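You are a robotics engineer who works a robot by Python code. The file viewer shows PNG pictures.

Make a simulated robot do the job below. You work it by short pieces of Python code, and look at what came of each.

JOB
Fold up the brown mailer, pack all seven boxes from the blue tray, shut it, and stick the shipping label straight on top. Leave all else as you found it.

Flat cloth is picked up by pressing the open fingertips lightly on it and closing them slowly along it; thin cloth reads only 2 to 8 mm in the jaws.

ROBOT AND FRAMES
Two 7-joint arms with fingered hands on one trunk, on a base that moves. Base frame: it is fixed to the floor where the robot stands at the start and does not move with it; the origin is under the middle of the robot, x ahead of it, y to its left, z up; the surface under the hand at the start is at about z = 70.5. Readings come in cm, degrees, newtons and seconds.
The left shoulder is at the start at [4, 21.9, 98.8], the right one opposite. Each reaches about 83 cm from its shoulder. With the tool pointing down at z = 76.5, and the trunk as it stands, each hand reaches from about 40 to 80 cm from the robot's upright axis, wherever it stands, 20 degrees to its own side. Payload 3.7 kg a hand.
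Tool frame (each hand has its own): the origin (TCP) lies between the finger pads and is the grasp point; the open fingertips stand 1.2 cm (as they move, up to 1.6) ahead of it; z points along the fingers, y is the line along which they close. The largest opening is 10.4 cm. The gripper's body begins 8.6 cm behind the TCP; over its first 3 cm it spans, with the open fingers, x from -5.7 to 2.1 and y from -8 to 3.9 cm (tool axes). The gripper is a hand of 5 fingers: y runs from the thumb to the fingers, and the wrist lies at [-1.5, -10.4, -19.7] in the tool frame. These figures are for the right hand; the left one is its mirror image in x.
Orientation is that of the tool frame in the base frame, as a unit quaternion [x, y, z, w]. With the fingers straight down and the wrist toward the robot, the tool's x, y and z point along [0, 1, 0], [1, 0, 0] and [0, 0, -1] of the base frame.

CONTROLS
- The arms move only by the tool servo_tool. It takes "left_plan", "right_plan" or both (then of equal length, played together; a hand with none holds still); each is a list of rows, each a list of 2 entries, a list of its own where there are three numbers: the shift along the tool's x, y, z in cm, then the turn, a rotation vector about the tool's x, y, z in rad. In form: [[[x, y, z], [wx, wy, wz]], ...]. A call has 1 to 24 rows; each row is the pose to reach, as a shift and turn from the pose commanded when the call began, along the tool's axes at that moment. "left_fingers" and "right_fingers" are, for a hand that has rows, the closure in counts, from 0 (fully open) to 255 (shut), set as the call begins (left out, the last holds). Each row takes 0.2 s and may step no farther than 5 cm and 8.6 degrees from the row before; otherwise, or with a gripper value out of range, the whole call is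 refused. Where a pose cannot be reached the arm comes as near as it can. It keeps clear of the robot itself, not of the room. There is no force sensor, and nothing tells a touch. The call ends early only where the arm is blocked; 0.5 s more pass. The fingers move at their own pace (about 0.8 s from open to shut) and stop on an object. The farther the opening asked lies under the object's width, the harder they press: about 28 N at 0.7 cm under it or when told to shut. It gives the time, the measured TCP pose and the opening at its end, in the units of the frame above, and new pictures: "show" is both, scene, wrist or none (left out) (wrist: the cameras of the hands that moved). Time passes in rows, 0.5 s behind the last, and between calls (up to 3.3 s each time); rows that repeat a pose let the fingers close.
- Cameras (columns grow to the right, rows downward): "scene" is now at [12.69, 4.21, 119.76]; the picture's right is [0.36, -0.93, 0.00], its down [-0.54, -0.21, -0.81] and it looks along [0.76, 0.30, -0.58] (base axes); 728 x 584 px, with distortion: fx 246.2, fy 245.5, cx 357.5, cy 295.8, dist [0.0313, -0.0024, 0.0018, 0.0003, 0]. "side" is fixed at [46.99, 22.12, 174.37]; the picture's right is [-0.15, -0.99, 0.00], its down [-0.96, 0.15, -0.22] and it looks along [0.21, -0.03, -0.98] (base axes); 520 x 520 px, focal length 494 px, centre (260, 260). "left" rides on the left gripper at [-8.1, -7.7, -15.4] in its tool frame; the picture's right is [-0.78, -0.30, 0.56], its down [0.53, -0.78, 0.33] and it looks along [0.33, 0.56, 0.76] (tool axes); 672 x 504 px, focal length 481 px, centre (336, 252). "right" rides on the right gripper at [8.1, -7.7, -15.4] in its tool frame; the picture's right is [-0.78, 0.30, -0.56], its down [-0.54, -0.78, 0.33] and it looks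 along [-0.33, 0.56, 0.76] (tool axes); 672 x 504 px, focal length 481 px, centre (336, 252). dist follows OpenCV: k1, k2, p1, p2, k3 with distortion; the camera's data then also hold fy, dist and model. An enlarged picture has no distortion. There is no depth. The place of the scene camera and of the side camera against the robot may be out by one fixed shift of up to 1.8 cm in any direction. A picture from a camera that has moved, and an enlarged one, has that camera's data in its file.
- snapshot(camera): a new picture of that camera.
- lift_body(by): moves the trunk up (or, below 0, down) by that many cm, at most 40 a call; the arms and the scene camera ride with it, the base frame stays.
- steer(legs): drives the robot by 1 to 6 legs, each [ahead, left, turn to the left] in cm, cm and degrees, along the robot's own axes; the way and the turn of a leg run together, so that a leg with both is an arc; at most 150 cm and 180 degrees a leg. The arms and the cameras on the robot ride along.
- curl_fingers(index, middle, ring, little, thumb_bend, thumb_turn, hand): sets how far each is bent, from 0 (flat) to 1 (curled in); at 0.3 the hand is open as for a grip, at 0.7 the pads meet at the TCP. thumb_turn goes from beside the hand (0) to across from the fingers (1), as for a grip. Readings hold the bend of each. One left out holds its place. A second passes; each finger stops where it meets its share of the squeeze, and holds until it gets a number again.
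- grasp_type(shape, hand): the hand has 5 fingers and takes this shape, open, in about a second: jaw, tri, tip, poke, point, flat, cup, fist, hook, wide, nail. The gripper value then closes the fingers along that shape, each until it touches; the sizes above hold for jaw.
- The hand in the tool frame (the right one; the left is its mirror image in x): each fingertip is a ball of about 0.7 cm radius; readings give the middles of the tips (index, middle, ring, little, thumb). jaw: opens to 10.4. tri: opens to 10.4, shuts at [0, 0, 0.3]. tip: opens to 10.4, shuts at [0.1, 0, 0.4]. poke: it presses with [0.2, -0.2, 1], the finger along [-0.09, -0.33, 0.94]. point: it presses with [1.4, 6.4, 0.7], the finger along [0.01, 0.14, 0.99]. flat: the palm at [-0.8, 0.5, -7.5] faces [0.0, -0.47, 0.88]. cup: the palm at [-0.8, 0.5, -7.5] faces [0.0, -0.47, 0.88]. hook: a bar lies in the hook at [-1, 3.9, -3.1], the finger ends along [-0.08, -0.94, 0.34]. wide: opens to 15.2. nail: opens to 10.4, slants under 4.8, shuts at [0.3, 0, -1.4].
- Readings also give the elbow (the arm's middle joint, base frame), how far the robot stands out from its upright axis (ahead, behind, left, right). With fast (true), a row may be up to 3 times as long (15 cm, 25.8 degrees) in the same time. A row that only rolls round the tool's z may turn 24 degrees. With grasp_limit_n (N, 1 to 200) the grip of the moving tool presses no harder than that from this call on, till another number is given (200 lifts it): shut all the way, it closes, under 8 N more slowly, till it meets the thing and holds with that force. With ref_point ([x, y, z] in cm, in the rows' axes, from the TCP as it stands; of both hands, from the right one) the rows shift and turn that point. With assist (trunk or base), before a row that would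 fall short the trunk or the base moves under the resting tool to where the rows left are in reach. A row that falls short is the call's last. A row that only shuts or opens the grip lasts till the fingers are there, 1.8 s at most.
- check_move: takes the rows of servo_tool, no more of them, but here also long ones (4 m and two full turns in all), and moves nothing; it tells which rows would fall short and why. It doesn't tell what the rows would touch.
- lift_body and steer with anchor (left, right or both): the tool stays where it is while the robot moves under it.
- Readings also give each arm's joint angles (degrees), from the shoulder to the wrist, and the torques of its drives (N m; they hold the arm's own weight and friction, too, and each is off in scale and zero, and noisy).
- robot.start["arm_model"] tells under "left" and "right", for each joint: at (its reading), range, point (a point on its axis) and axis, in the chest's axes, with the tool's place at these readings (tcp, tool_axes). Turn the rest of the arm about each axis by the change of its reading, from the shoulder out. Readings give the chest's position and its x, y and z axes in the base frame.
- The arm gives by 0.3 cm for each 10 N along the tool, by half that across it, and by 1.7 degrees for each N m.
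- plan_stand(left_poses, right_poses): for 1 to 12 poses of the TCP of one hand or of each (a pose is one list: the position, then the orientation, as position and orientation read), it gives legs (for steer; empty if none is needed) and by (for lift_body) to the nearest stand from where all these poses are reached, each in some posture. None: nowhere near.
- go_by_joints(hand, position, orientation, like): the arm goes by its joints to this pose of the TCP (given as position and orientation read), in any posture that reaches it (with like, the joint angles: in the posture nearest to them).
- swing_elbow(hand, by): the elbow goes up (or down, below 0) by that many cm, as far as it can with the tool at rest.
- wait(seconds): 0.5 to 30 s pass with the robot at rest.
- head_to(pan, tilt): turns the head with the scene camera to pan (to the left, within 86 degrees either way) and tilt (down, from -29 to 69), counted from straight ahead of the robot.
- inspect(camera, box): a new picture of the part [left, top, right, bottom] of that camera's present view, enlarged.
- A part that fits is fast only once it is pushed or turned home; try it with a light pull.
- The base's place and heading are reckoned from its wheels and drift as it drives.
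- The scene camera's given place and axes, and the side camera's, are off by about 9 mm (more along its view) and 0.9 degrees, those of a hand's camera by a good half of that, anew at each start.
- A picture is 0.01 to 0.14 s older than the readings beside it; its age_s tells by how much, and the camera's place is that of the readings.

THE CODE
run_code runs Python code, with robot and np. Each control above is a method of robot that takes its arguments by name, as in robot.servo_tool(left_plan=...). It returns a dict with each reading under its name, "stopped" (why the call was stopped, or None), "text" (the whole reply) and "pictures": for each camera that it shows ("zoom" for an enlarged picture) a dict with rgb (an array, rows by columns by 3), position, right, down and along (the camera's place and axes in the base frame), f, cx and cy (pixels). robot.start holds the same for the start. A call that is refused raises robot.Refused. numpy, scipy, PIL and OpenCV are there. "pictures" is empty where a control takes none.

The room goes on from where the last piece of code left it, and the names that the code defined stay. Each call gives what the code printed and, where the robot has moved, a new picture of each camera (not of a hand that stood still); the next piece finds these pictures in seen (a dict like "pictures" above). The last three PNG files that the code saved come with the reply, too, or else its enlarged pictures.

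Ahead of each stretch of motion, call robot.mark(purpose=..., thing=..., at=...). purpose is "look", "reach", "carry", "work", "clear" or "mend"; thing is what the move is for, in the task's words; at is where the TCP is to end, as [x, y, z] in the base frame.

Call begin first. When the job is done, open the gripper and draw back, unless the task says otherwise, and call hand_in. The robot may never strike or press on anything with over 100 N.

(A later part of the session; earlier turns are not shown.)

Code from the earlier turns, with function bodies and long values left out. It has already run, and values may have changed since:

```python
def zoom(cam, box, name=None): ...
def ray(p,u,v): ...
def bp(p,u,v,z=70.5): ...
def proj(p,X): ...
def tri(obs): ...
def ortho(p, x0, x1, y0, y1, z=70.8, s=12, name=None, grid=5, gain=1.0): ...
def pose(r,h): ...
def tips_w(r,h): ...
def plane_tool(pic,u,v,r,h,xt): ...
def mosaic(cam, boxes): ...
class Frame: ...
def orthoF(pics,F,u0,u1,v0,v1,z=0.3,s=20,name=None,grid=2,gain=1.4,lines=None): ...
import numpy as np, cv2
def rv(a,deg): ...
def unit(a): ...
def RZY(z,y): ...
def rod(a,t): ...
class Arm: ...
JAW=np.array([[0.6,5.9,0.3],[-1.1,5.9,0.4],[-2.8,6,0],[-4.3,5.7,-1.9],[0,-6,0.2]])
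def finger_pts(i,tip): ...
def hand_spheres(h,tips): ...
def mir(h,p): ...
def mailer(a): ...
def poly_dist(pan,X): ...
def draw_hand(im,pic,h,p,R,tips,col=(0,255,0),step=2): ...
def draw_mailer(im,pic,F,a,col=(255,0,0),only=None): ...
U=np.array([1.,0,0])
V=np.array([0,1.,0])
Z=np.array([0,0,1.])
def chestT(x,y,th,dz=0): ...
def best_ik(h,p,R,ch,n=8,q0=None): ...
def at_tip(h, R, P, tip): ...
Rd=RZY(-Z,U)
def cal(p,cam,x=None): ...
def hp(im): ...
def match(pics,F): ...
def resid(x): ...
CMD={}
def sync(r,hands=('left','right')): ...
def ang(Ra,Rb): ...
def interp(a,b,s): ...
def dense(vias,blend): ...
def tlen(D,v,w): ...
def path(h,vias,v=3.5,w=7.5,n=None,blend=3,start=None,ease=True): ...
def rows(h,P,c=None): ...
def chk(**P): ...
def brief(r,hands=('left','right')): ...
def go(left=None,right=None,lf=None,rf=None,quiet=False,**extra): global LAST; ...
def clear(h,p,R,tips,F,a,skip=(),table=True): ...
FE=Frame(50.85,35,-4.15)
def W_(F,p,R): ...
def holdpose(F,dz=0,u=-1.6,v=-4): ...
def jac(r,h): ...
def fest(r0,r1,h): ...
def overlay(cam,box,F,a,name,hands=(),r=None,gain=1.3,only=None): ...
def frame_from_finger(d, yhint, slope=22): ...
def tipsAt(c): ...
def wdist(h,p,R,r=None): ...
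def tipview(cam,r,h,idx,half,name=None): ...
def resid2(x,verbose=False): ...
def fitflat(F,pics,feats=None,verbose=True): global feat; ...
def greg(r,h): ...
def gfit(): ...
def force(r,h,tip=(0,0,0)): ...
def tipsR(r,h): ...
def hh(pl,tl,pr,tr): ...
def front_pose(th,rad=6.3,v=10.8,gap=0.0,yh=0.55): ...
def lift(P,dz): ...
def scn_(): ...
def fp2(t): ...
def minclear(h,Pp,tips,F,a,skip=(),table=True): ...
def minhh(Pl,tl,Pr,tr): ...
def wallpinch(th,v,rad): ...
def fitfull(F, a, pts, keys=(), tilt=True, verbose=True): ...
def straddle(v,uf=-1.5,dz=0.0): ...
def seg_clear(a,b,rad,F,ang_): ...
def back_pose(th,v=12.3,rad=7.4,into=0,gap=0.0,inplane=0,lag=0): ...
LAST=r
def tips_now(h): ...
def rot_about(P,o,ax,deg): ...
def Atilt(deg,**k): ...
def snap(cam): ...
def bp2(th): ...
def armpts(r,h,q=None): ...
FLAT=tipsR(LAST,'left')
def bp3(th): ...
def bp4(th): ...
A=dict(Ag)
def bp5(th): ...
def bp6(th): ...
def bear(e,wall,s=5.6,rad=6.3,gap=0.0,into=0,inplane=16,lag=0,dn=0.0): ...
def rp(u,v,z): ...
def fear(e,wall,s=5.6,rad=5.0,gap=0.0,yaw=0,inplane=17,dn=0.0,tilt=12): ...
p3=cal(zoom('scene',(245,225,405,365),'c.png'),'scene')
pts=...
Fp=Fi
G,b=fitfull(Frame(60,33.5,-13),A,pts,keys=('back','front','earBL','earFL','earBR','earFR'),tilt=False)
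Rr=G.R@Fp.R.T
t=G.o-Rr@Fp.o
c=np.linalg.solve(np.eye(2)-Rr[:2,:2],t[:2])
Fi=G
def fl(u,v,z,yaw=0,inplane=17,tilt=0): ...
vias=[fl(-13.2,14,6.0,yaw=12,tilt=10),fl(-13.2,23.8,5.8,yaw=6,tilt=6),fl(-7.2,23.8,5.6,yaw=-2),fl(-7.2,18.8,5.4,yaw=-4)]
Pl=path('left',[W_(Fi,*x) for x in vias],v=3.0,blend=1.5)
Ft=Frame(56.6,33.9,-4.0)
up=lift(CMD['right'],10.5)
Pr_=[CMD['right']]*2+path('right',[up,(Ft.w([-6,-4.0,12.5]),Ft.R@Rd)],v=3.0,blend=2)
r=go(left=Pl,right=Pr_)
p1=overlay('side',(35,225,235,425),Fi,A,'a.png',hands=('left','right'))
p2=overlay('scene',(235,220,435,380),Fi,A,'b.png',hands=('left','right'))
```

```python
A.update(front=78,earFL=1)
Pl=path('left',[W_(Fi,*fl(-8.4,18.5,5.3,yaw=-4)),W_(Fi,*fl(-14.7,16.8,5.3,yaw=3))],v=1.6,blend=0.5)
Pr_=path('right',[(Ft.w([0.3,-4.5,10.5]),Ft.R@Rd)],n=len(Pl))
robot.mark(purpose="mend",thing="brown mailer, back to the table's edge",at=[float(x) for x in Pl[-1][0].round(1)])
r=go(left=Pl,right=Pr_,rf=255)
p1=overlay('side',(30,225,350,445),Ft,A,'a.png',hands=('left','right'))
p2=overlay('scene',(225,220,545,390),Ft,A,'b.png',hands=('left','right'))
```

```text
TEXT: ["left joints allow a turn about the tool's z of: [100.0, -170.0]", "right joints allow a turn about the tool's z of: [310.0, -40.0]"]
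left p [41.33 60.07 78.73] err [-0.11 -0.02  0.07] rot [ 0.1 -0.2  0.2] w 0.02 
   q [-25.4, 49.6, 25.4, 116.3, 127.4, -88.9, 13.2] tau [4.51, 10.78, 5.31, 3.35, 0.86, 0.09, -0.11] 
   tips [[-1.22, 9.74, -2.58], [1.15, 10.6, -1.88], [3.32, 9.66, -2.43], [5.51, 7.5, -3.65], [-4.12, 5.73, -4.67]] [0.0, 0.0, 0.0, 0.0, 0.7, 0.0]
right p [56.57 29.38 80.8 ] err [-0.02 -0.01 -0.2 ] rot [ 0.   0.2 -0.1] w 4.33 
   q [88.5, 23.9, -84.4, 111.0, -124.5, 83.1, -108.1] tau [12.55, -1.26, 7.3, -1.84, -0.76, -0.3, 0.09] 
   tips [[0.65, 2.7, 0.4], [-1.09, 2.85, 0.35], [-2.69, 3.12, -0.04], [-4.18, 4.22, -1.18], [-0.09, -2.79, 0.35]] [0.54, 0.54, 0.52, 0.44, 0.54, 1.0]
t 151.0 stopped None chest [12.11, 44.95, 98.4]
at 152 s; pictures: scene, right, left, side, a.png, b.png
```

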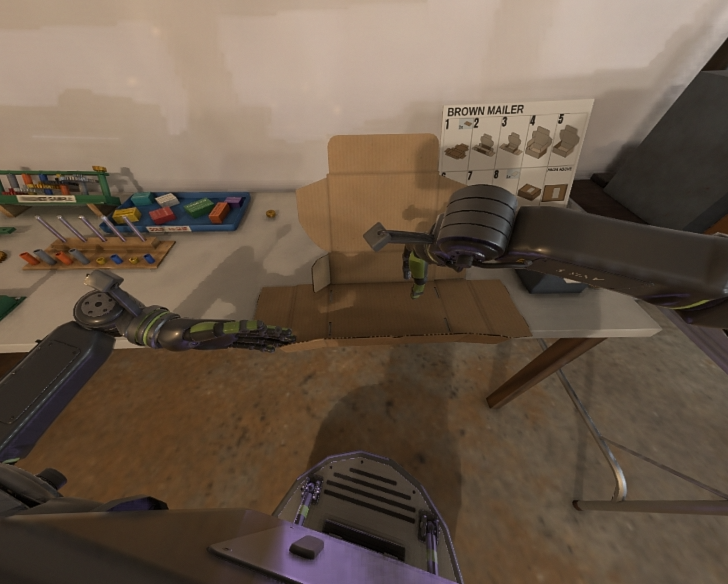

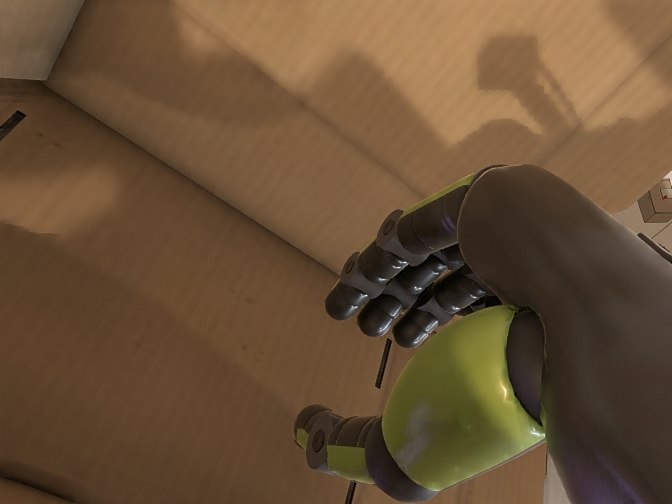

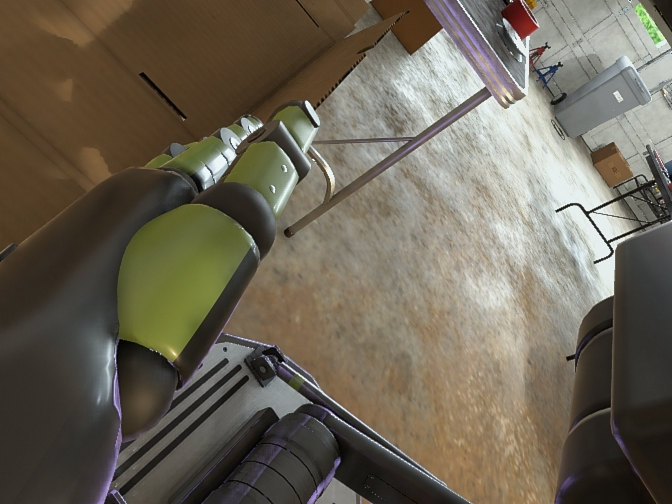

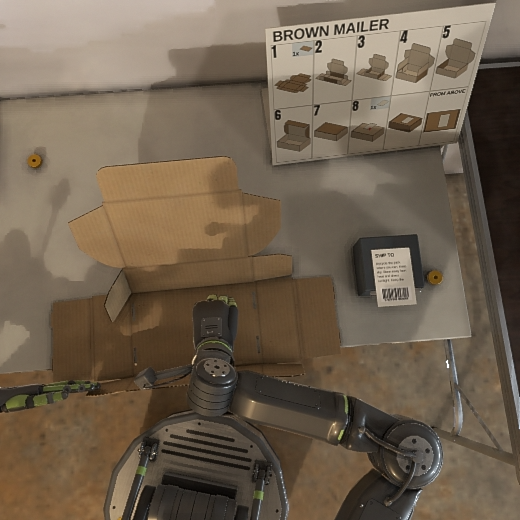

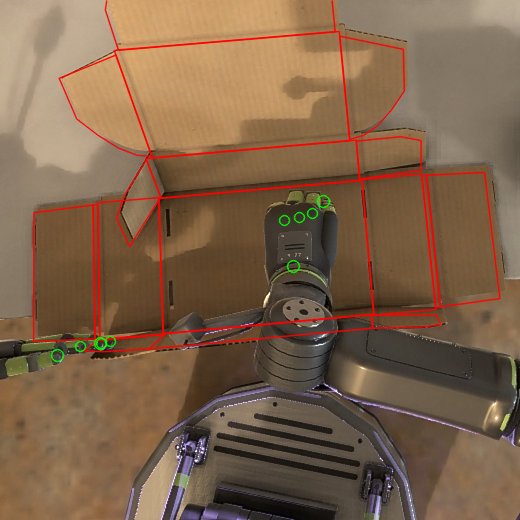

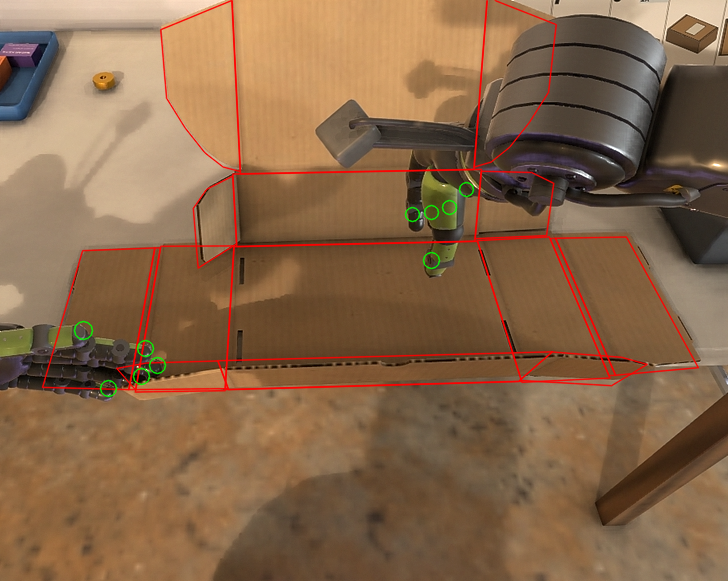

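```python
p1=cal(zoom('side',(35,245,205,415),'a.png'),'side')
p2=cal(zoom('side',(190,235,360,405),'b.png'),'side')
p3=cal(zoom('scene',(385,240,545,360),'c.png'),'scene')
r=robot.wait(seconds=0.5); print(r['right_gripper_width'],r['right_fingertips']); LAST=r
```

```text
0.0 [[0.55, 0.2, 0.33], [-1.1, 0.36, 0.4], [-2.7, 0.34, 0.01], [-4.28, 2.88, -1.2], [0.02, -1.12, 0.39]]
at 154 s; pictures: scene, right, side, a.png, b.png, c.png
```

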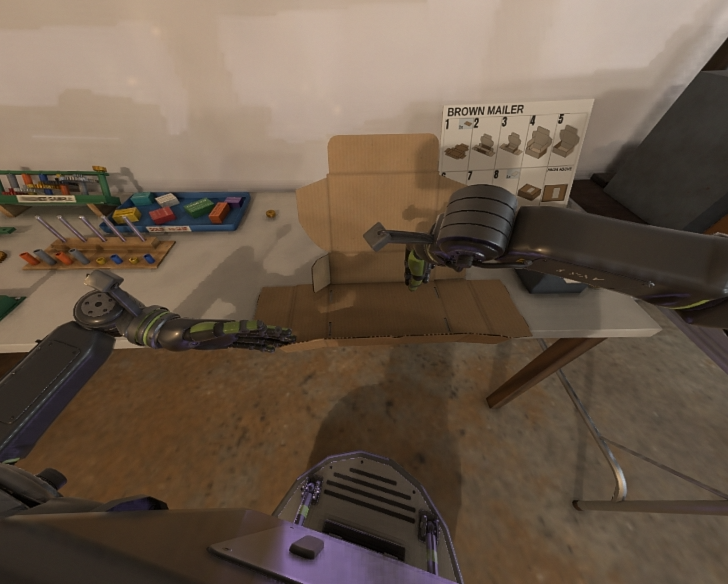

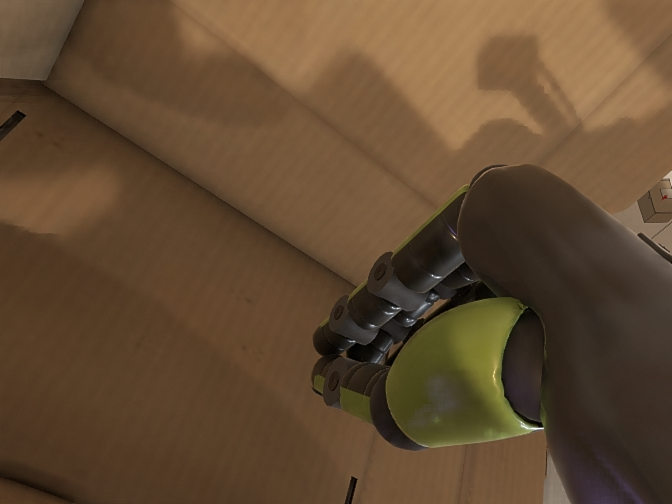

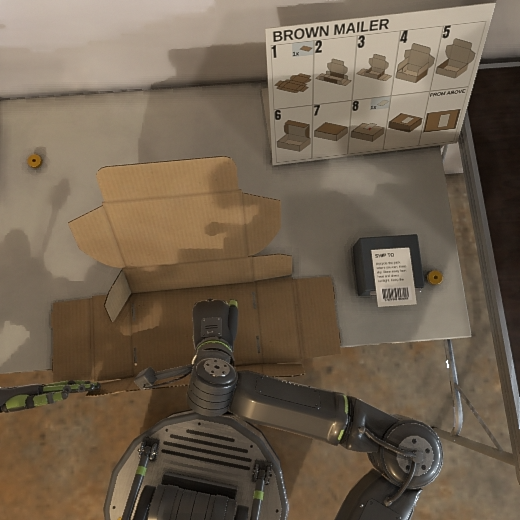

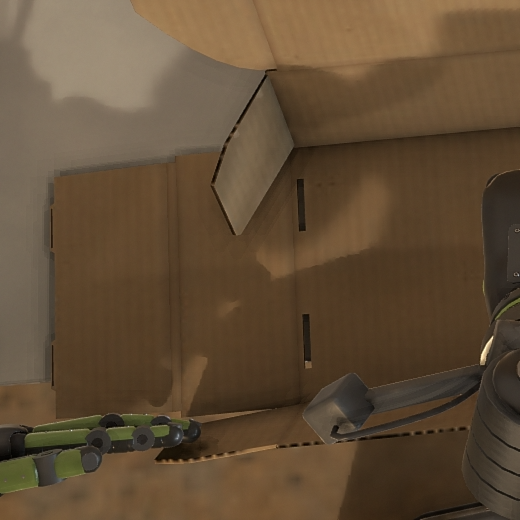

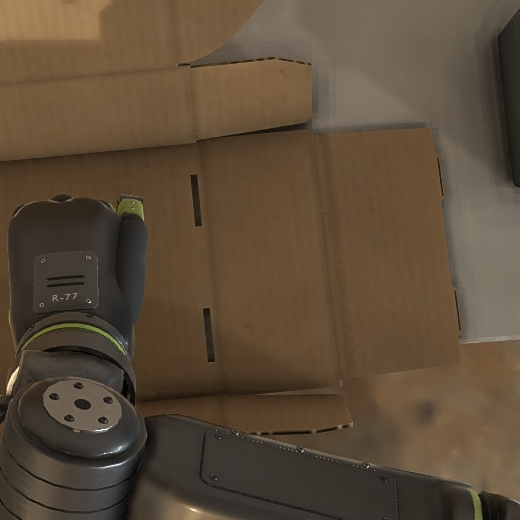

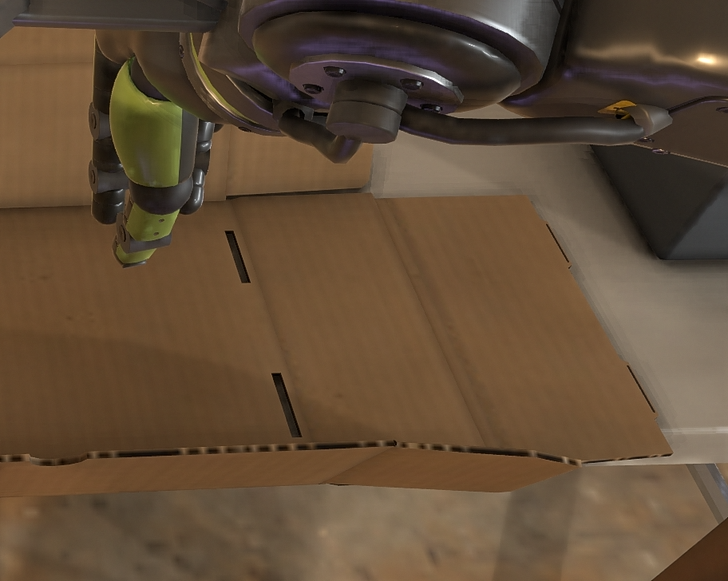

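```python
pts=[(p1,'innerL',(8.15,29.45),(54,176)),(p1,'innerL',(-8.15,29.45),(56,418)),(p1,'sideL',(8.75,21.25),(176,156)),
(p1,'base',(6.4,12.72),(301,179)),(p1,'base',(-6.4,12.72),(308,368)),(p1,'back',(16.55,13.05),(266,70)),(p1,'earBL',(14.8,21.25),(212,183)),(p1,'earBL',(8.95,21.25),(237,236)),(p1,'earFL',(-14.8,21.25),(156,460)),(p1,'front',(-16.4,13.05),(277,447)),
(p2,'innerR',(8.15,-29.45),(431,128)),(p2,'innerR',(-8.15,-29.45),(461,363)),(p2,'base',(6.4,-12.72),(194,175)),(p2,'base',(-6.4,-12.72),(211,362)),(p2,'back',(16.55,-13.05),(190,65)),(p2,'earBR',(14.8,-21.25),(311,64)),(p2,'earFR',(-14.8,-21.25),(353,426)),
(p3,'innerR',(8.15,-29.45),(530,196)),(p3,'innerR',(-8.15,-29.45),(672,455)),(p3,'base',(6.4,-12.72),(229,231)),(p3,'base',(-6.4,-12.72),(296,437)),(p3,'front',(-16.4,-13.05),(396,443)),(p3,'earFR',(-14.8,-21.25),(582,464))]
G,b=fitfull(Ft,A,pts,keys=('back','front','earBL','earFL','earBR','earFR','sideL','sideR'),tilt=False)
for uv in [(-8.15,29.45),(-8.65,0),(-8.15,-29.45)]: print(uv,FE.l(G.w([uv[0],uv[1],0])).round(2))
Fi=G; A.update({k:float(b[k]) for k in ('back','front','earBL','earFL','earBR','earFR','sideL','sideR')})
print(Fi.l(tips_w(LAST,'left')).round(2))
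```

```text
{'x': 57.26, 'y': 33.12, 'th': -3.74, 'back': 58.86, 'front': 70.13, 'earBL': 67.37, 'earFL': -4.82, 'earBR': -5.37, 'earFR': -5.22, 'sideL': 3.55, 'sideR': 1.7} res [0.07 0.04 0.03 0.12 0.14 0.18 0.08 0.07 0.06 0.16 0.1  0.07 0.06 0.02
 0.06 0.07 0.1  0.16 0.1  0.1  0.02 0.11 0.11]
(-8.15, 29.45) [-1.83 27.98  0.  ]
(-8.65, 0) [-2.12 -1.48  0.  ]
(-8.15, -29.45) [ -1.41 -30.92   0.  ]
[[ -9.8   19.43   7.91]
 [ -9.74  19.06   5.32]
 [ -9.76  20.73   3.56]
 [ -9.98  23.72   2.17]
 [-10.67  22.87  11.95]]
at 154 s; pictures: none, as the robot has not moved
```

```python
SH=tipsR(LAST,'right')
HS=(Fi.w([0.3,-4.0,0.1]),Fi.R@Rd)
Pr_=path('right',[lift(HS,2.0)],v=3.0)+[lift(HS,1.2),lift(HS,0.6),HS]
vias=[fl(-9.2,23.6,5.3,yaw=0),fl(-13.0,23.8,5.1,yaw=6,tilt=6),fear(-5,70,s=6.9,rad=5.2,gap=0.7,yaw=8,tilt=8)]
Pl=path('left',[W_(Fi,*x) for x in vias],v=2.4,blend=1.2)
for p,R in Pl: print(Fi.l(p+R@mir('left',FLAT[1])).round(1),clear('left',p,R,FLAT,Fi,A),round(wdist('left',p,R),1))
print(minclear('right',Pr_,SH,Fi,A),len(Pl),len(Pr_))
robot.mark(purpose="reach",thing="front left ear of the brown mailer",at=[float(x) for x in Pl[-1][0].round(1)])
r=go(left=Pl,right=Pr_)
print(force(r,'right'))
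p2=overlay('scene',(240,290,360,380),None,A,'b.png')
p1=overlay('side',(30,225,350,445),Fi,A,'a.png',hands=('left','right'))
```

```text
[-9.5 20.3  5.3] {'earFL': (0.38, 'ring'), 'innerL': (1.17, 'little'), 'stripL': (2.22, 'ring'), 'sideL': (2.26, 'ring')} 36.2
[-9.3 22.6  5.3] {'innerL': (1.15, 'littleM'), 'earFL': (1.43, 'middle')} 36.6
[-10.6  23.7   5.2] {'earFL': (1.69, 'middle'), 'innerL': (2.18, 'littleM')} 35.1
[-12.2  23.7   5.1] {'earFL': (1.87, 'middle')} 33.1
[-12.8  22.4   4.8] {'earFL': (1.16, 'middle')} 31.5
[-12.6  20.7   4.5] {'earFL': (0.73, 'middle')} 30.6
[-12.4  19.8   4.3] {'earFL': (0.75, 'middle')} 30.0
{'table': (-1.0, 'middle', 7), 'base': (-0.84, 'index', 7)} 7 8
TEXT: ["left joints allow a turn about the tool's z of: [180.0, -180.0]", "right joints allow a turn about the tool's z of: [300.0, -40.0]"]
left p [36.9  59.18 76.26] err [0.04 0.   0.15] rot [ 0.1 -0.2  0. ] w 0.02 
   q [-40.9, 31.6, 38.1, 128.9, 117.6, -83.7, 6.4] tau [-2.2, 6.64, 4.62, 4.23, 0.89, 0.26, -0.13] 
   tips [[-1.22, 9.74, -2.58], [1.15, 10.6, -1.88], [3.32, 9.66, -2.43], [5.51, 7.5, -3.65], [-4.12, 5.73, -4.67]] [0.0, 0.0, 0.0, 0.0, 0.7, 0.0]
right p [57.4  29.14 71.81] err [0.1  0.03 1.21] rot [ 0.3 -1.1  0.2] w 0.0 
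   q [79.4, 23.9, -91.5, 107.8, -137.2, 74.4, -105.8] tau [2.47, -2.13, -0.75, -1.45, 1.17, 0.04, -0.11] 
   tips [[0.58, -0.02, 0.3], [-1.11, 0.11, 0.32], [-2.7, 0.34, 0.01], [-4.24, 0.64, -1.23], [-0.12, 0.01, 0.14]] [0.71, 0.72, 0.71, 0.71, 0.74, 1.0]
t 156.3 stopped None chest [11.85, 44.97, 98.46]
(array([-7.4 , -3.55, 30.93]), array([-13.85,  -1.8 ,  -8.93,  -2.79,   1.83,   0.27,  -0.13]))
at 156 s; pictures: scene, right, left, side, b.png, a.png
```

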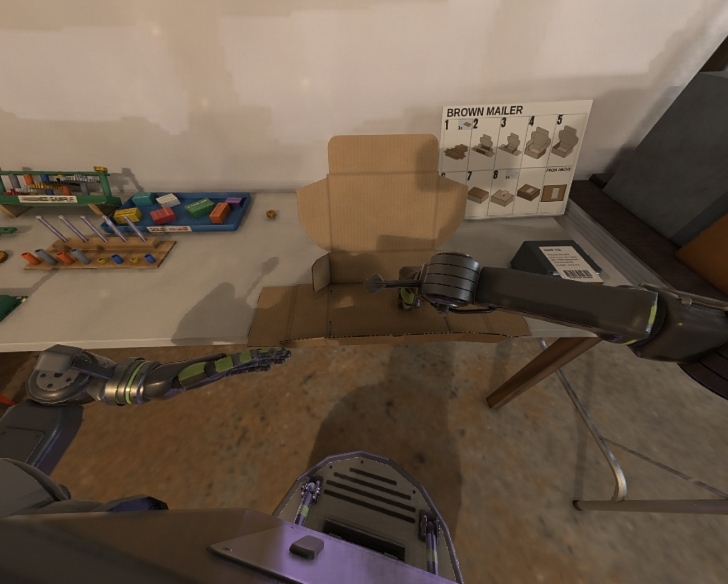

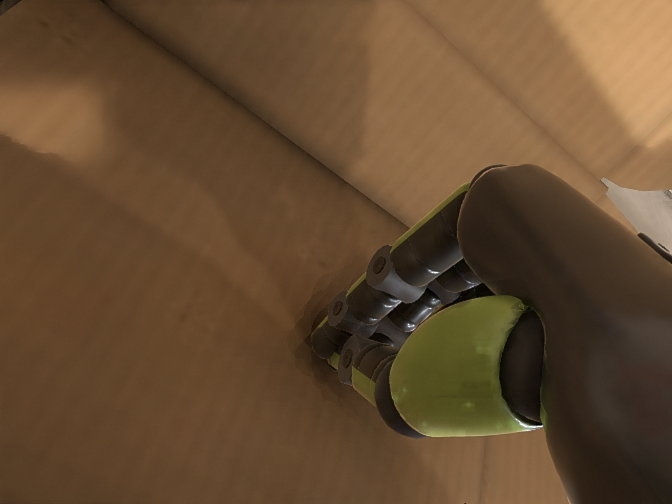

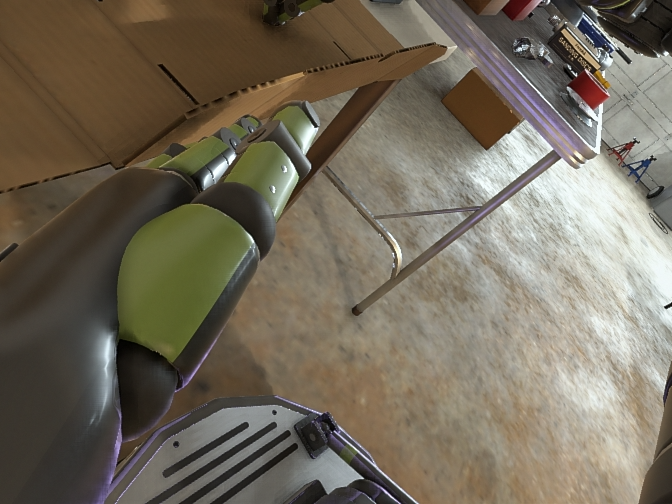

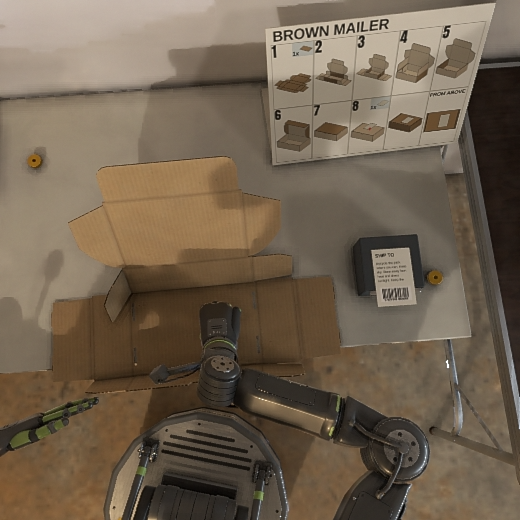

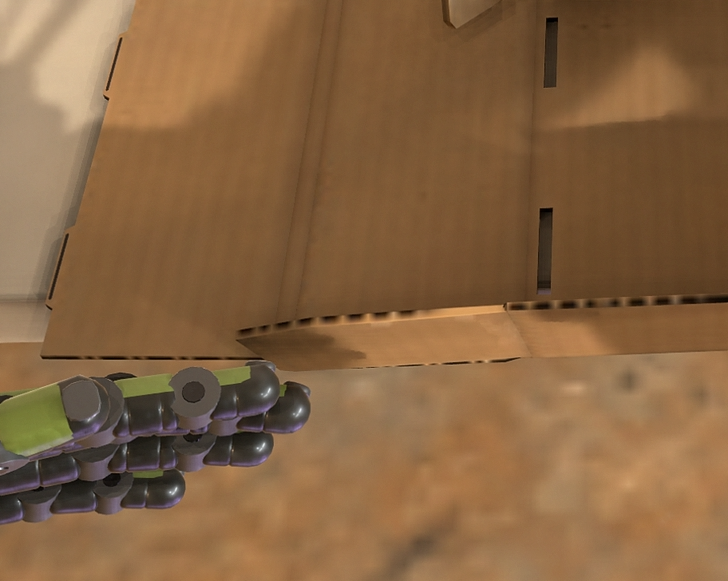

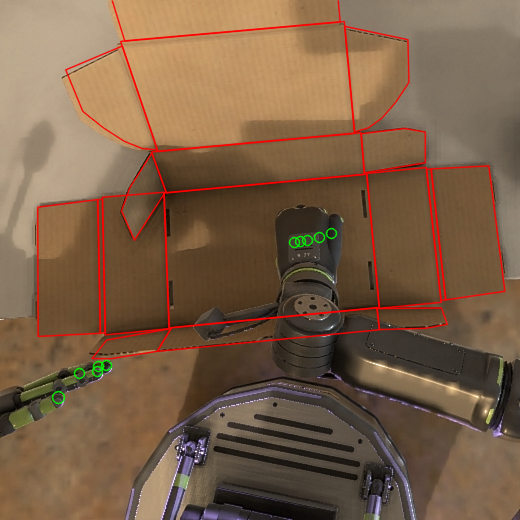

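```python
p1=overlay('left',(60,60,300,240),None,A,'a.png',gain=1.5)
p1=overlay('left',(0,0,448,336),Fi,A,'b.png',gain=1.5,hands=('left',))
```

```text
at 156 s; pictures: a.png, b.png
```

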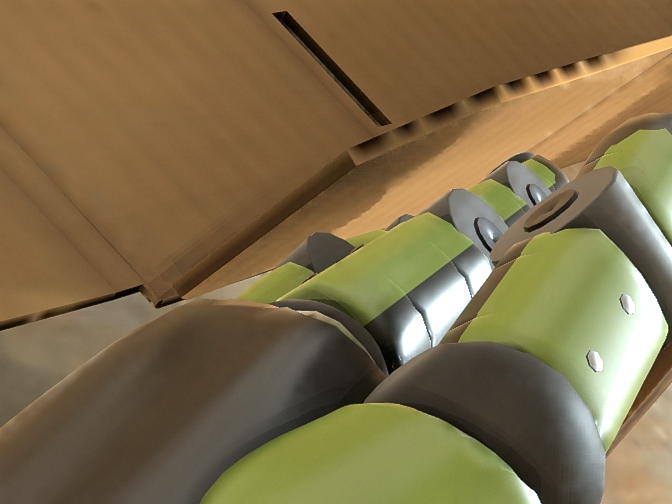

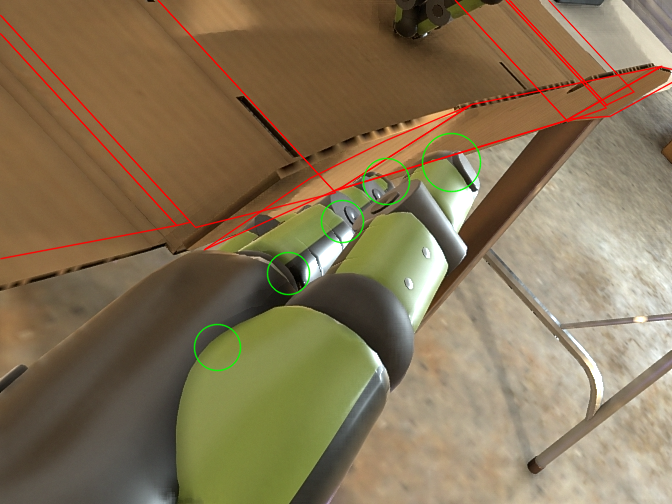

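```python
es=[6,20,35,50]; ws=[74,78,80,80]
Pe=[W_(Fi,*fear(e,w,s=6.8,rad=np.interp(e,[0,40,100],[5.3,5.0,4.3]),yaw=np.interp(e,[0,60],[9,6]),tilt=8)) for e,w in zip(es,ws)]
a=dict(A)
for e,w,P in zip(es,ws,Pe):
    a['earFL']=e;a['front']=w; print(e,clear('left',*P,FLAT,Fi,a))
robot.mark(purpose="work",thing="front left ear of the brown mailer",at=[float(x) for x in Pe[-1][0].round(1)])
r=go(left=Pe)
print(force(r,'right')[0],force(r,'left',FLAT[1])[0])
p1=overlay('side',(30,225,350,445),Fi,a,'a.png',hands=('left','right'))
p2=overlay('scene',(235,240,395,380),Fi,a,'b.png',hands=('left',))
```

```text
6 {'earFL': (0.02, 'middle'), 'innerL': (2.03, 'littleM'), 'sideL': (2.31, 'ring'), 'stripL': (2.41, 'ring')}
20 {'earFL': (0.02, 'middle'), 'innerL': (0.74, 'little'), 'stripL': (2.04, 'little'), 'sideL': (2.21, 'ring')}
35 {'earFL': (0.02, 'middle'), 'innerL': (0.81, 'little'), 'stripL': (1.63, 'little'), 'table': (1.83, 'little'), 'sideL': (2.11, 'little')}
50 {'earFL': (0.02, 'middle'), 'innerL': (0.98, 'little'), 'stripL': (1.16, 'little'), 'sideL': (1.47, 'little'), 'table': (1.81, 'little')}
TEXT: ["left joints allow a turn about the tool's z of: [160.0, -170.0]"]
left p [44.45 57.31 77.74] err [0.03 0.12 0.08] rot [ 0.3 -0.2 -0. ] w 0.02 
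   q [-24.0, 42.7, 27.0, 120.0, 117.9, -79.7, 13.0] tau [3.49, 8.66, 5.56, 4.4, 0.83, 0.67, -0.16] 
   tips [[-1.22, 9.74, -2.58], [1.06, 10.46, -1.64], [3.32, 9.66, -2.43], [5.51, 7.5, -3.65], [-4.12, 5.73, -4.67]] [0.0, 0.01, 0.0, 0.0, 0.7, 0.0]
t 157.5 stopped None chest [11.89, 44.96, 98.38]
[-7.96 -3.82 32.1 ] [-1.08  0.66 -0.17]
at 157 s; pictures: scene, left, side, a.png, b.png
```

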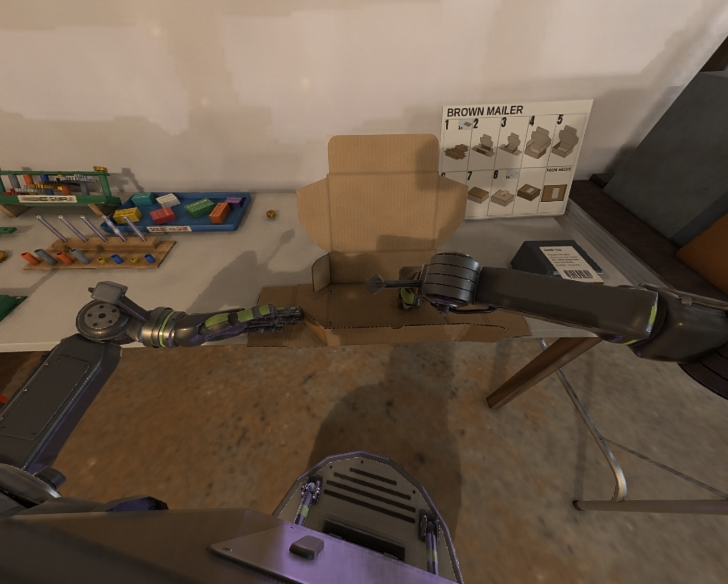

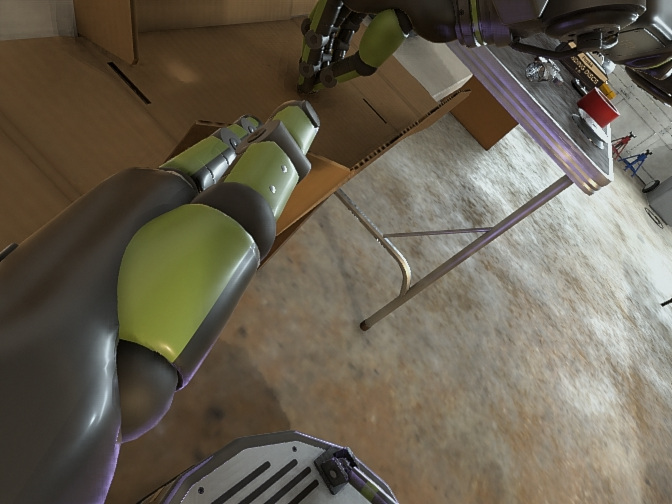

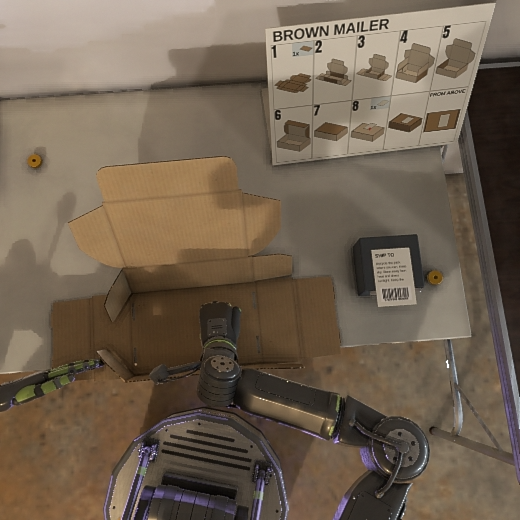

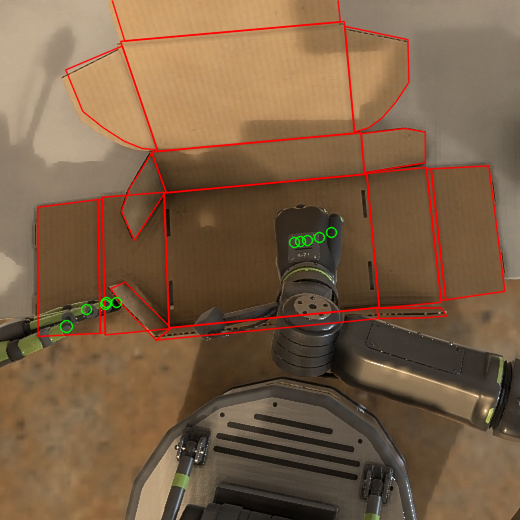

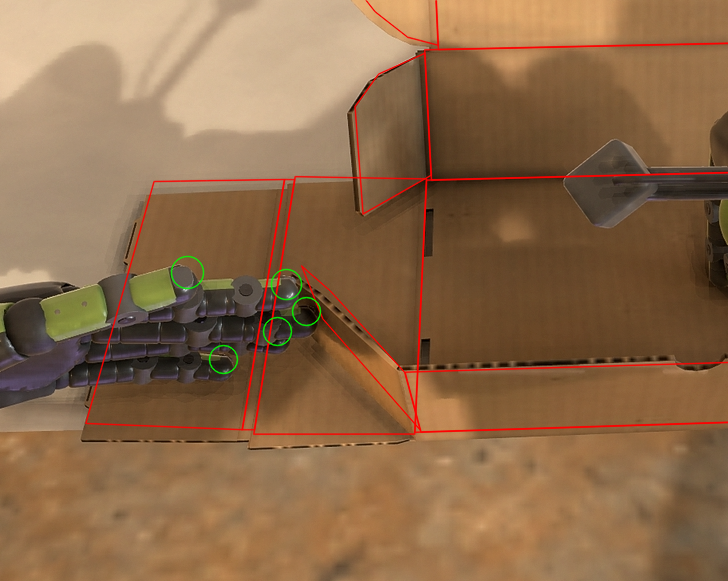

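```python
A.update(sideL=0.5,sideR=0.5)
es=[66,82,97,111,123,130]; ws=[79,78,76,74,72,71]
Pe=[W_(Fi,*fear(e,w,s=np.interp(e,[60,120],[6.8,6.4]),rad=np.interp(e,[0,40,100],[5.3,5.0,4.3]),yaw=np.interp(e,[0,60],[9,6]),tilt=8)) for e,w in zip(es,ws)]
a=dict(A)
for e,w,P in zip(es,ws,Pe):
    a['earFL']=e;a['front']=w; print(e,clear('left',*P,FLAT,Fi,a),hh(P,FLAT,HS,SH))
robot.mark(purpose="work",thing="front left ear of the brown mailer",at=[float(x) for x in Pe[-1][0].round(1)])
r=go(left=Pe)
print(force(r,'right')[0],force(r,'left',FLAT[1])[0])
p1=overlay('side',(40,260,220,440),Fi,a,'a.png',hands=('left',))
p2=overlay('scene',(255,250,415,370),Fi,a,'b.png',hands=('left',))
```

```text
66 {'earFL': (0.02, 'middle'), 'sideL': (1.6, 'little'), 'stripL': (1.6, 'little'), 'innerL': (1.72, 'little'), 'table': (1.92, 'little')} (12.2, 'index', 'cam')
82 {'earFL': (0.02, 'middle'), 'sideL': (1.65, 'little'), 'table': (1.96, 'little'), 'stripL': (2.18, 'little'), 'innerL': (2.4, 'little')} (11.0, 'index', 'cam')
97 {'earFL': (0.02, 'middle'), 'sideL': (1.71, 'little'), 'table': (2.01, 'little')} (9.8, 'index', 'cam')
111 {'earFL': (0.02, 'middle'), 'sideL': (1.8, 'little'), 'table': (2.08, 'little')} (8.4, 'thumb', 'cam')
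123 {'earFL': (0.02, 'middle'), 'sideL': (1.82, 'little'), 'table': (2.09, 'little'), 'base': (2.18, 'little')} (7.2, 'thumb', 'cam')
130 {'earFL': (0.02, 'middle'), 'sideL': (1.77, 'little'), 'base': (1.88, 'little'), 'table': (2.04, 'little')} (6.6, 'thumb', 'cam')
TEXT: ["left joints allow a turn about the tool's z of: [180.0, -180.0]"]
left p [43.82 48.83 77.9 ] err [-0.1   0.04 -0.  ] rot [-0.2 -0.1  0.1] w 0.02 
   q [-13.9, 42.0, 10.0, 126.5, 107.4, -68.4, 22.9] tau [4.34, 7.52, 4.45, 4.5, 0.5, 0.24, -0.1] 
   tips [[-1.35, 9.52, -2.51], [1.05, 11.04, -2.52], [3.32, 9.66, -2.43], [5.51, 7.5, -3.65], [-4.12, 5.73, -4.67]] [0.0, 0.0, 0.0, 0.0, 0.7, 0.0]
t 159.2 stopped None chest [11.91, 44.94, 98.38]
[-6.1  -2.81 29.39] [ 0.31 -0.06  1.33]
at 160 s; pictures: scene, left, side, a.png, b.png
```

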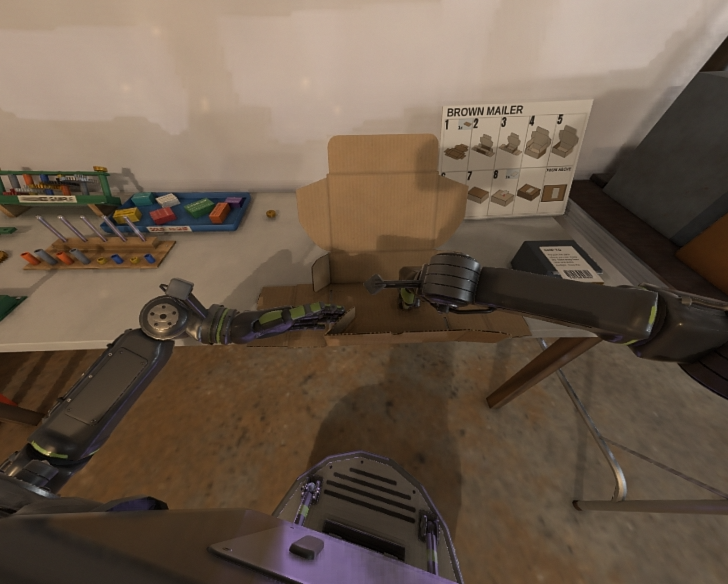

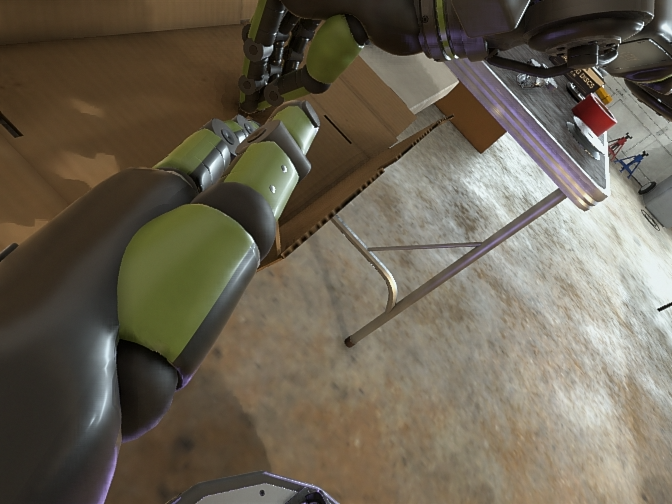

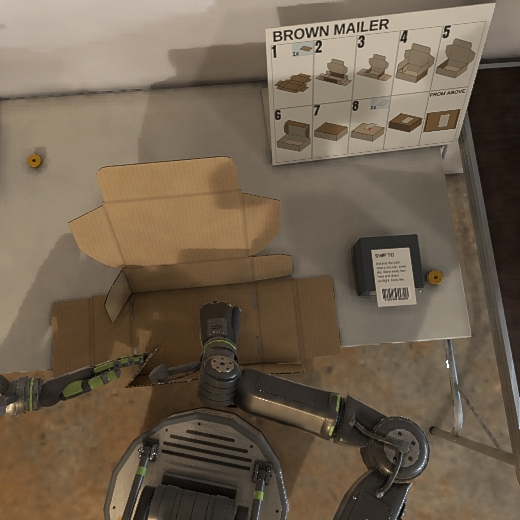

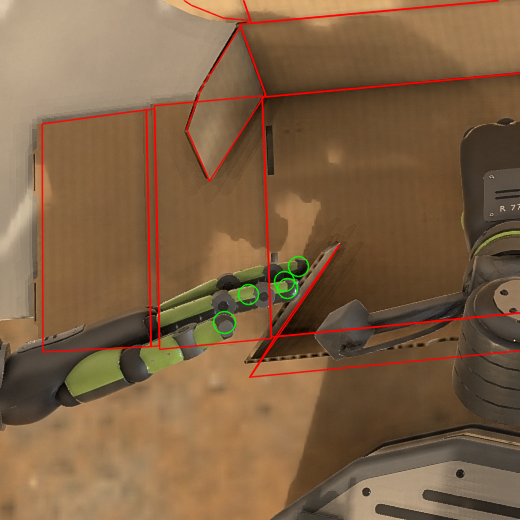

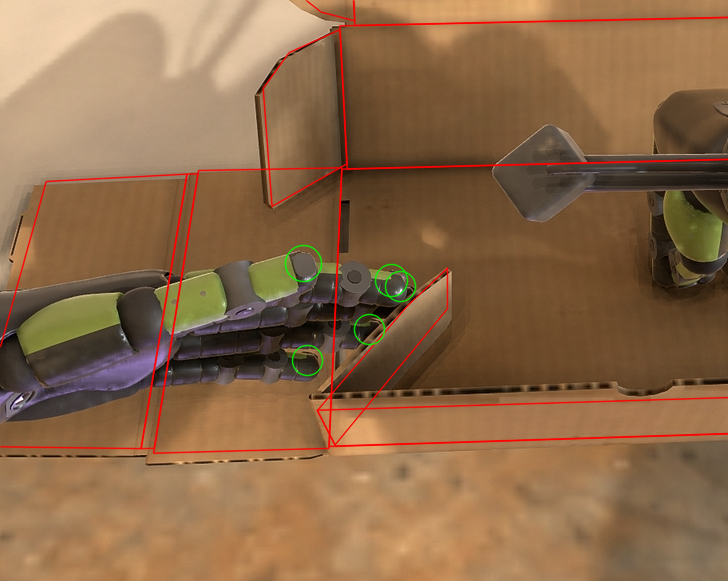

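```python
FLATL=tipsR(LAST,'left')
FL2=mir('left',np.array([[-1.22,9.74,-2.58],[1.15,10.6,-1.88],[3.32,9.7,-2.43],[5.51,7.5,-3.65],[-4.12,5.73,-4.67]]))
def fidx(u,v,z,yaw=25,inplane=2,tilt=-15):
    Rt=rv(V,-tilt); d=Rt@rv(Z,yaw)@(-V*np.cos(np.radians(inplane))-Z*np.sin(np.radians(inplane)))
    R=frame_from_finger(d,Rt@U,48); return at_tip('left',R,[u,v,z],FL2[0]),R
A.update(earFL=68,front=77)
vias=[fl(-2.0,14,6.2,yaw=6,tilt=8),fl(-2.5,21,6.0,yaw=8,tilt=5),fidx(-10.8,27,6.0,yaw=18,inplane=10,tilt=-5),fidx(-11.0,27.2,-1.7),fidx(-7.35,27.0,-1.5)]
Pl=path('left',[W_(Fi,*x) for x in vias],v=3.0,blend=1.8)
for p,R in Pl: print(Fi.l(p+R@mir('left',FL2[0])).round(1),clear('left',p,R,FL2,Fi,A),round(wdist('left',p,R),1))
print(FE.l(Pl[-1][0]+mir('left',FL2)@Pl[-1][1].T).round(2))
def liftpose(th,r=13.65,u=None):
    c,s=np.cos(np.radians(th)),np.sin(np.radians(th))
    u=np.interp(th,[0,14,26,40,70],[-7.35,-7.3,-6.6,-5.6,-4.5]) if u is None else u
    return fidx(u,13.35+r*c+0.85*s,0.13+r*s-0.85*c,yaw=np.interp(th,[0,20,70],[25,25,12]),inplane=np.interp(th,[0,70],[2,2]),tilt=np.interp(th,[0,20,70],[-15,-15,-5]))
Pu=[]
for th in (0,8,17,27,37,47,57,66,74):
    P=W_(Fi,*liftpose(th)); Pu.append(P); print(th,clear('left',*P,FL2,Fi,dict(A,sideL=th)),round(wdist('left',*P),1))
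_=chk(left=Pl+Pu)
```

```text
[-4.7 11.1  8.5] {'earFL': (-0.99, 'middleM'), 'sideL': (1.7, 'little'), 'table': (1.98, 'little'), 'base': (2.39, 'little')} 32.4
[-3.4 13.1  8.6] {'earFL': (-0.83, 'ring'), 'sideL': (1.79, 'little'), 'table': (2.08, 'little')} 34.0
[-2.7 15.9  8.6] {'earFL': (-0.71, 'middle'), 'sideL': (1.79, 'little'), 'stripL': (2.05, 'little'), 'table': (2.11, 'little'), 'innerL': (2.28, 'little')} 35.4
[-2.8 18.8  8.6] {'earFL': (1.47, 'middle'), 'innerL': (1.7, 'little'), 'stripL': (1.93, 'little'), 'table': (2.04, 'little'), 'sideL': (2.21, 'little')} 36.2
[-3.5 21.6  8.3] {'innerL': (1.4, 'little'), 'table': (1.76, 'little')} 36.7
[-5.7 23.4  7.6] {'innerL': (0.6, 'little'), 'table': (1.03, 'little')} 35.8
[-8.  25.   6.9] {'innerL': (0.58, 'little'), 'table': (2.34, 'littleM')} 35.1
[-10.3  26.6   5.8] {'innerL': (1.9, 'ring')} 34.8
[-10.8  27.1   2.7] {'innerL': (1.68, 'middle')} 36.1
[-10.8  27.2  -0.6] {'innerL': (1.84, 'index')} 37.9
[-8.7 27.1 -1.6] {'innerL': (1.06, 'index'), 'table': (1.71, 'index')} 39.1
[-7.4 27.  -1.5] {'table': (0.31, 'index'), 'innerL': (0.52, 'indexM')} 39.6
[[-1.01 25.53 -1.5 ]
 [-1.13 24.64 -3.96]
 [-2.28 25.58 -5.86]
 [-4.34 27.63 -7.5 ]
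 [-3.03 28.89  2.17]]
0 {'innerL': (-0.37, 'indexM'), 'table': (0.31, 'index')} 39.0
8 {'innerL': (-0.08, 'indexM'), 'table': (0.4, 'middle')} 37.7
17 {'innerL': (0.02, 'index'), 'table': (0.54, 'middle')} 36.2
27 {'innerL': (0.02, 'index'), 'table': (1.09, 'ring')} 35.5
37 {'innerL': (0.02, 'index'), 'table': (1.89, 'littleM')} 35.2
47 {'innerL': (0.02, 'index'), 'stripL': (2.44, 'middle')} 34.8
57 {'innerL': (0.02, 'index'), 'stripL': (2.09, 'middle')} 34.4
66 {'innerL': (0.02, 'index'), 'stripL': (1.87, 'middle'), 'sideL': (2.37, 'ring')} 34.3
74 {'innerL': (-0.26, 'middle'), 'stripL': (1.48, 'ring'), 'sideL': (1.76, 'ring'), 'earFL': (1.77, 'ring')} 33.7
every row is in reach
left fingertips at the last pose, as now bent (base frame): [[53.7, 51.3, 83.6], [53.7, 50.3, 81.2], [53.3, 51.4, 79.1], [52.2, 53.8, 77.1], [52.4, 55.4, 86.8]]
at 160 s; pictures: scene, side
```

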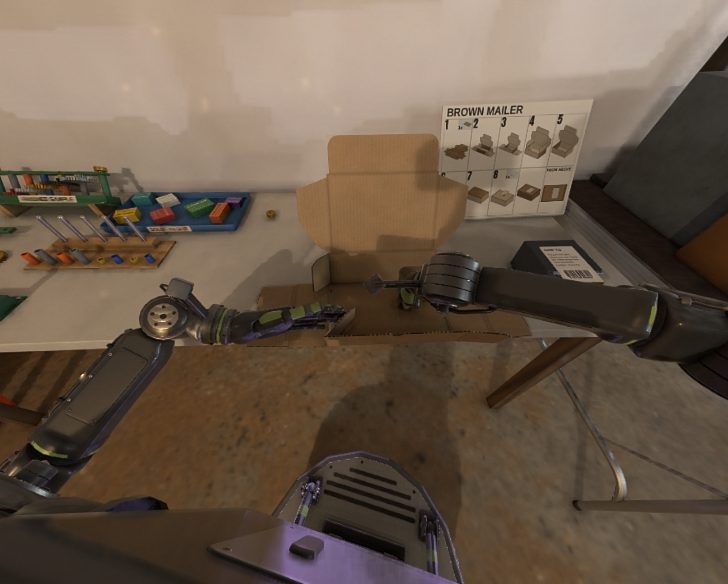

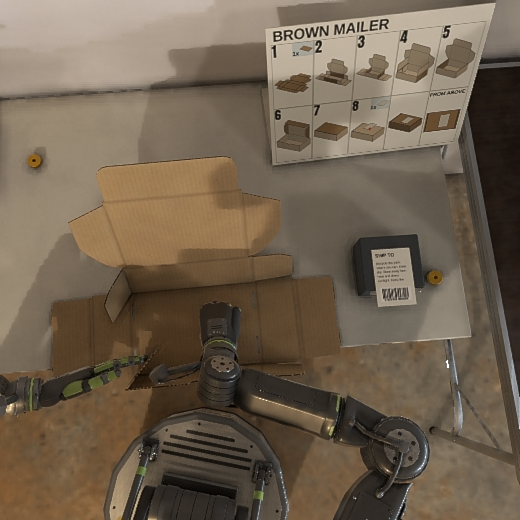

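```python
vias=[fl(-2.0,14,6.3,yaw=6,tilt=8),fl(-2.5,21,6.6,yaw=8,tilt=5),fidx(-11.0,27,7.4,yaw=18,inplane=10,tilt=-5),fidx(-11.0,27.2,-1.7),fidx(-7.45,27.0,-1.5)]
Pl=path('left',[W_(Fi,*x) for x in vias],v=3.0,blend=1.8)
print(minclear('left',Pl[3:],FL2,Fi,A))
robot.mark(purpose="reach",thing="left side panel of the brown mailer",at=[float(x) for x in Pl[-1][0].round(1)])
r=go(left=Pl)
p1=overlay('side',(20,260,200,440),Fi,A,'a.png',hands=('left',))
p2=overlay('scene',(215,250,375,390),Fi,A,'b.png',hands=('left',))
p3=overlay('left',(60,0,420,270),Fi,A,'c.png',hands=('left',))
```

```text
{'table': (0.41, 'index', 8), 'innerL': (0.55, 'indexM', 8), 'earFL': (1.87, 'middle', 0), 'stripL': (2.49, 'little', 0)}
TEXT: ["left joints allow a turn about the tool's z of: [100.0, -170.0]"]
left p [41.72 62.65 70.54] err [-0.05 -0.02  0.08] rot [-0.1 -0.4 -0.1] w 9.58 
   q [-37.5, 22.9, 34.8, 107.5, 122.0, -83.4, 9.4] tau [-2.64, 6.53, 4.58, 5.53, 0.8, -0.03, -0.09] 
   tips [[-1.26, 9.65, -2.51], [1.07, 10.69, -1.91], [3.32, 9.66, -2.43], [5.51, 7.5, -3.65], [-4.12, 5.73, -4.67]] [0.0, 0.0, 0.0, 0.0, 0.7, 0.0]
t 163.2 stopped None chest [11.86, 44.96, 98.38]
at 163 s; pictures: scene, left, side, a.png, b.png, c.png
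```

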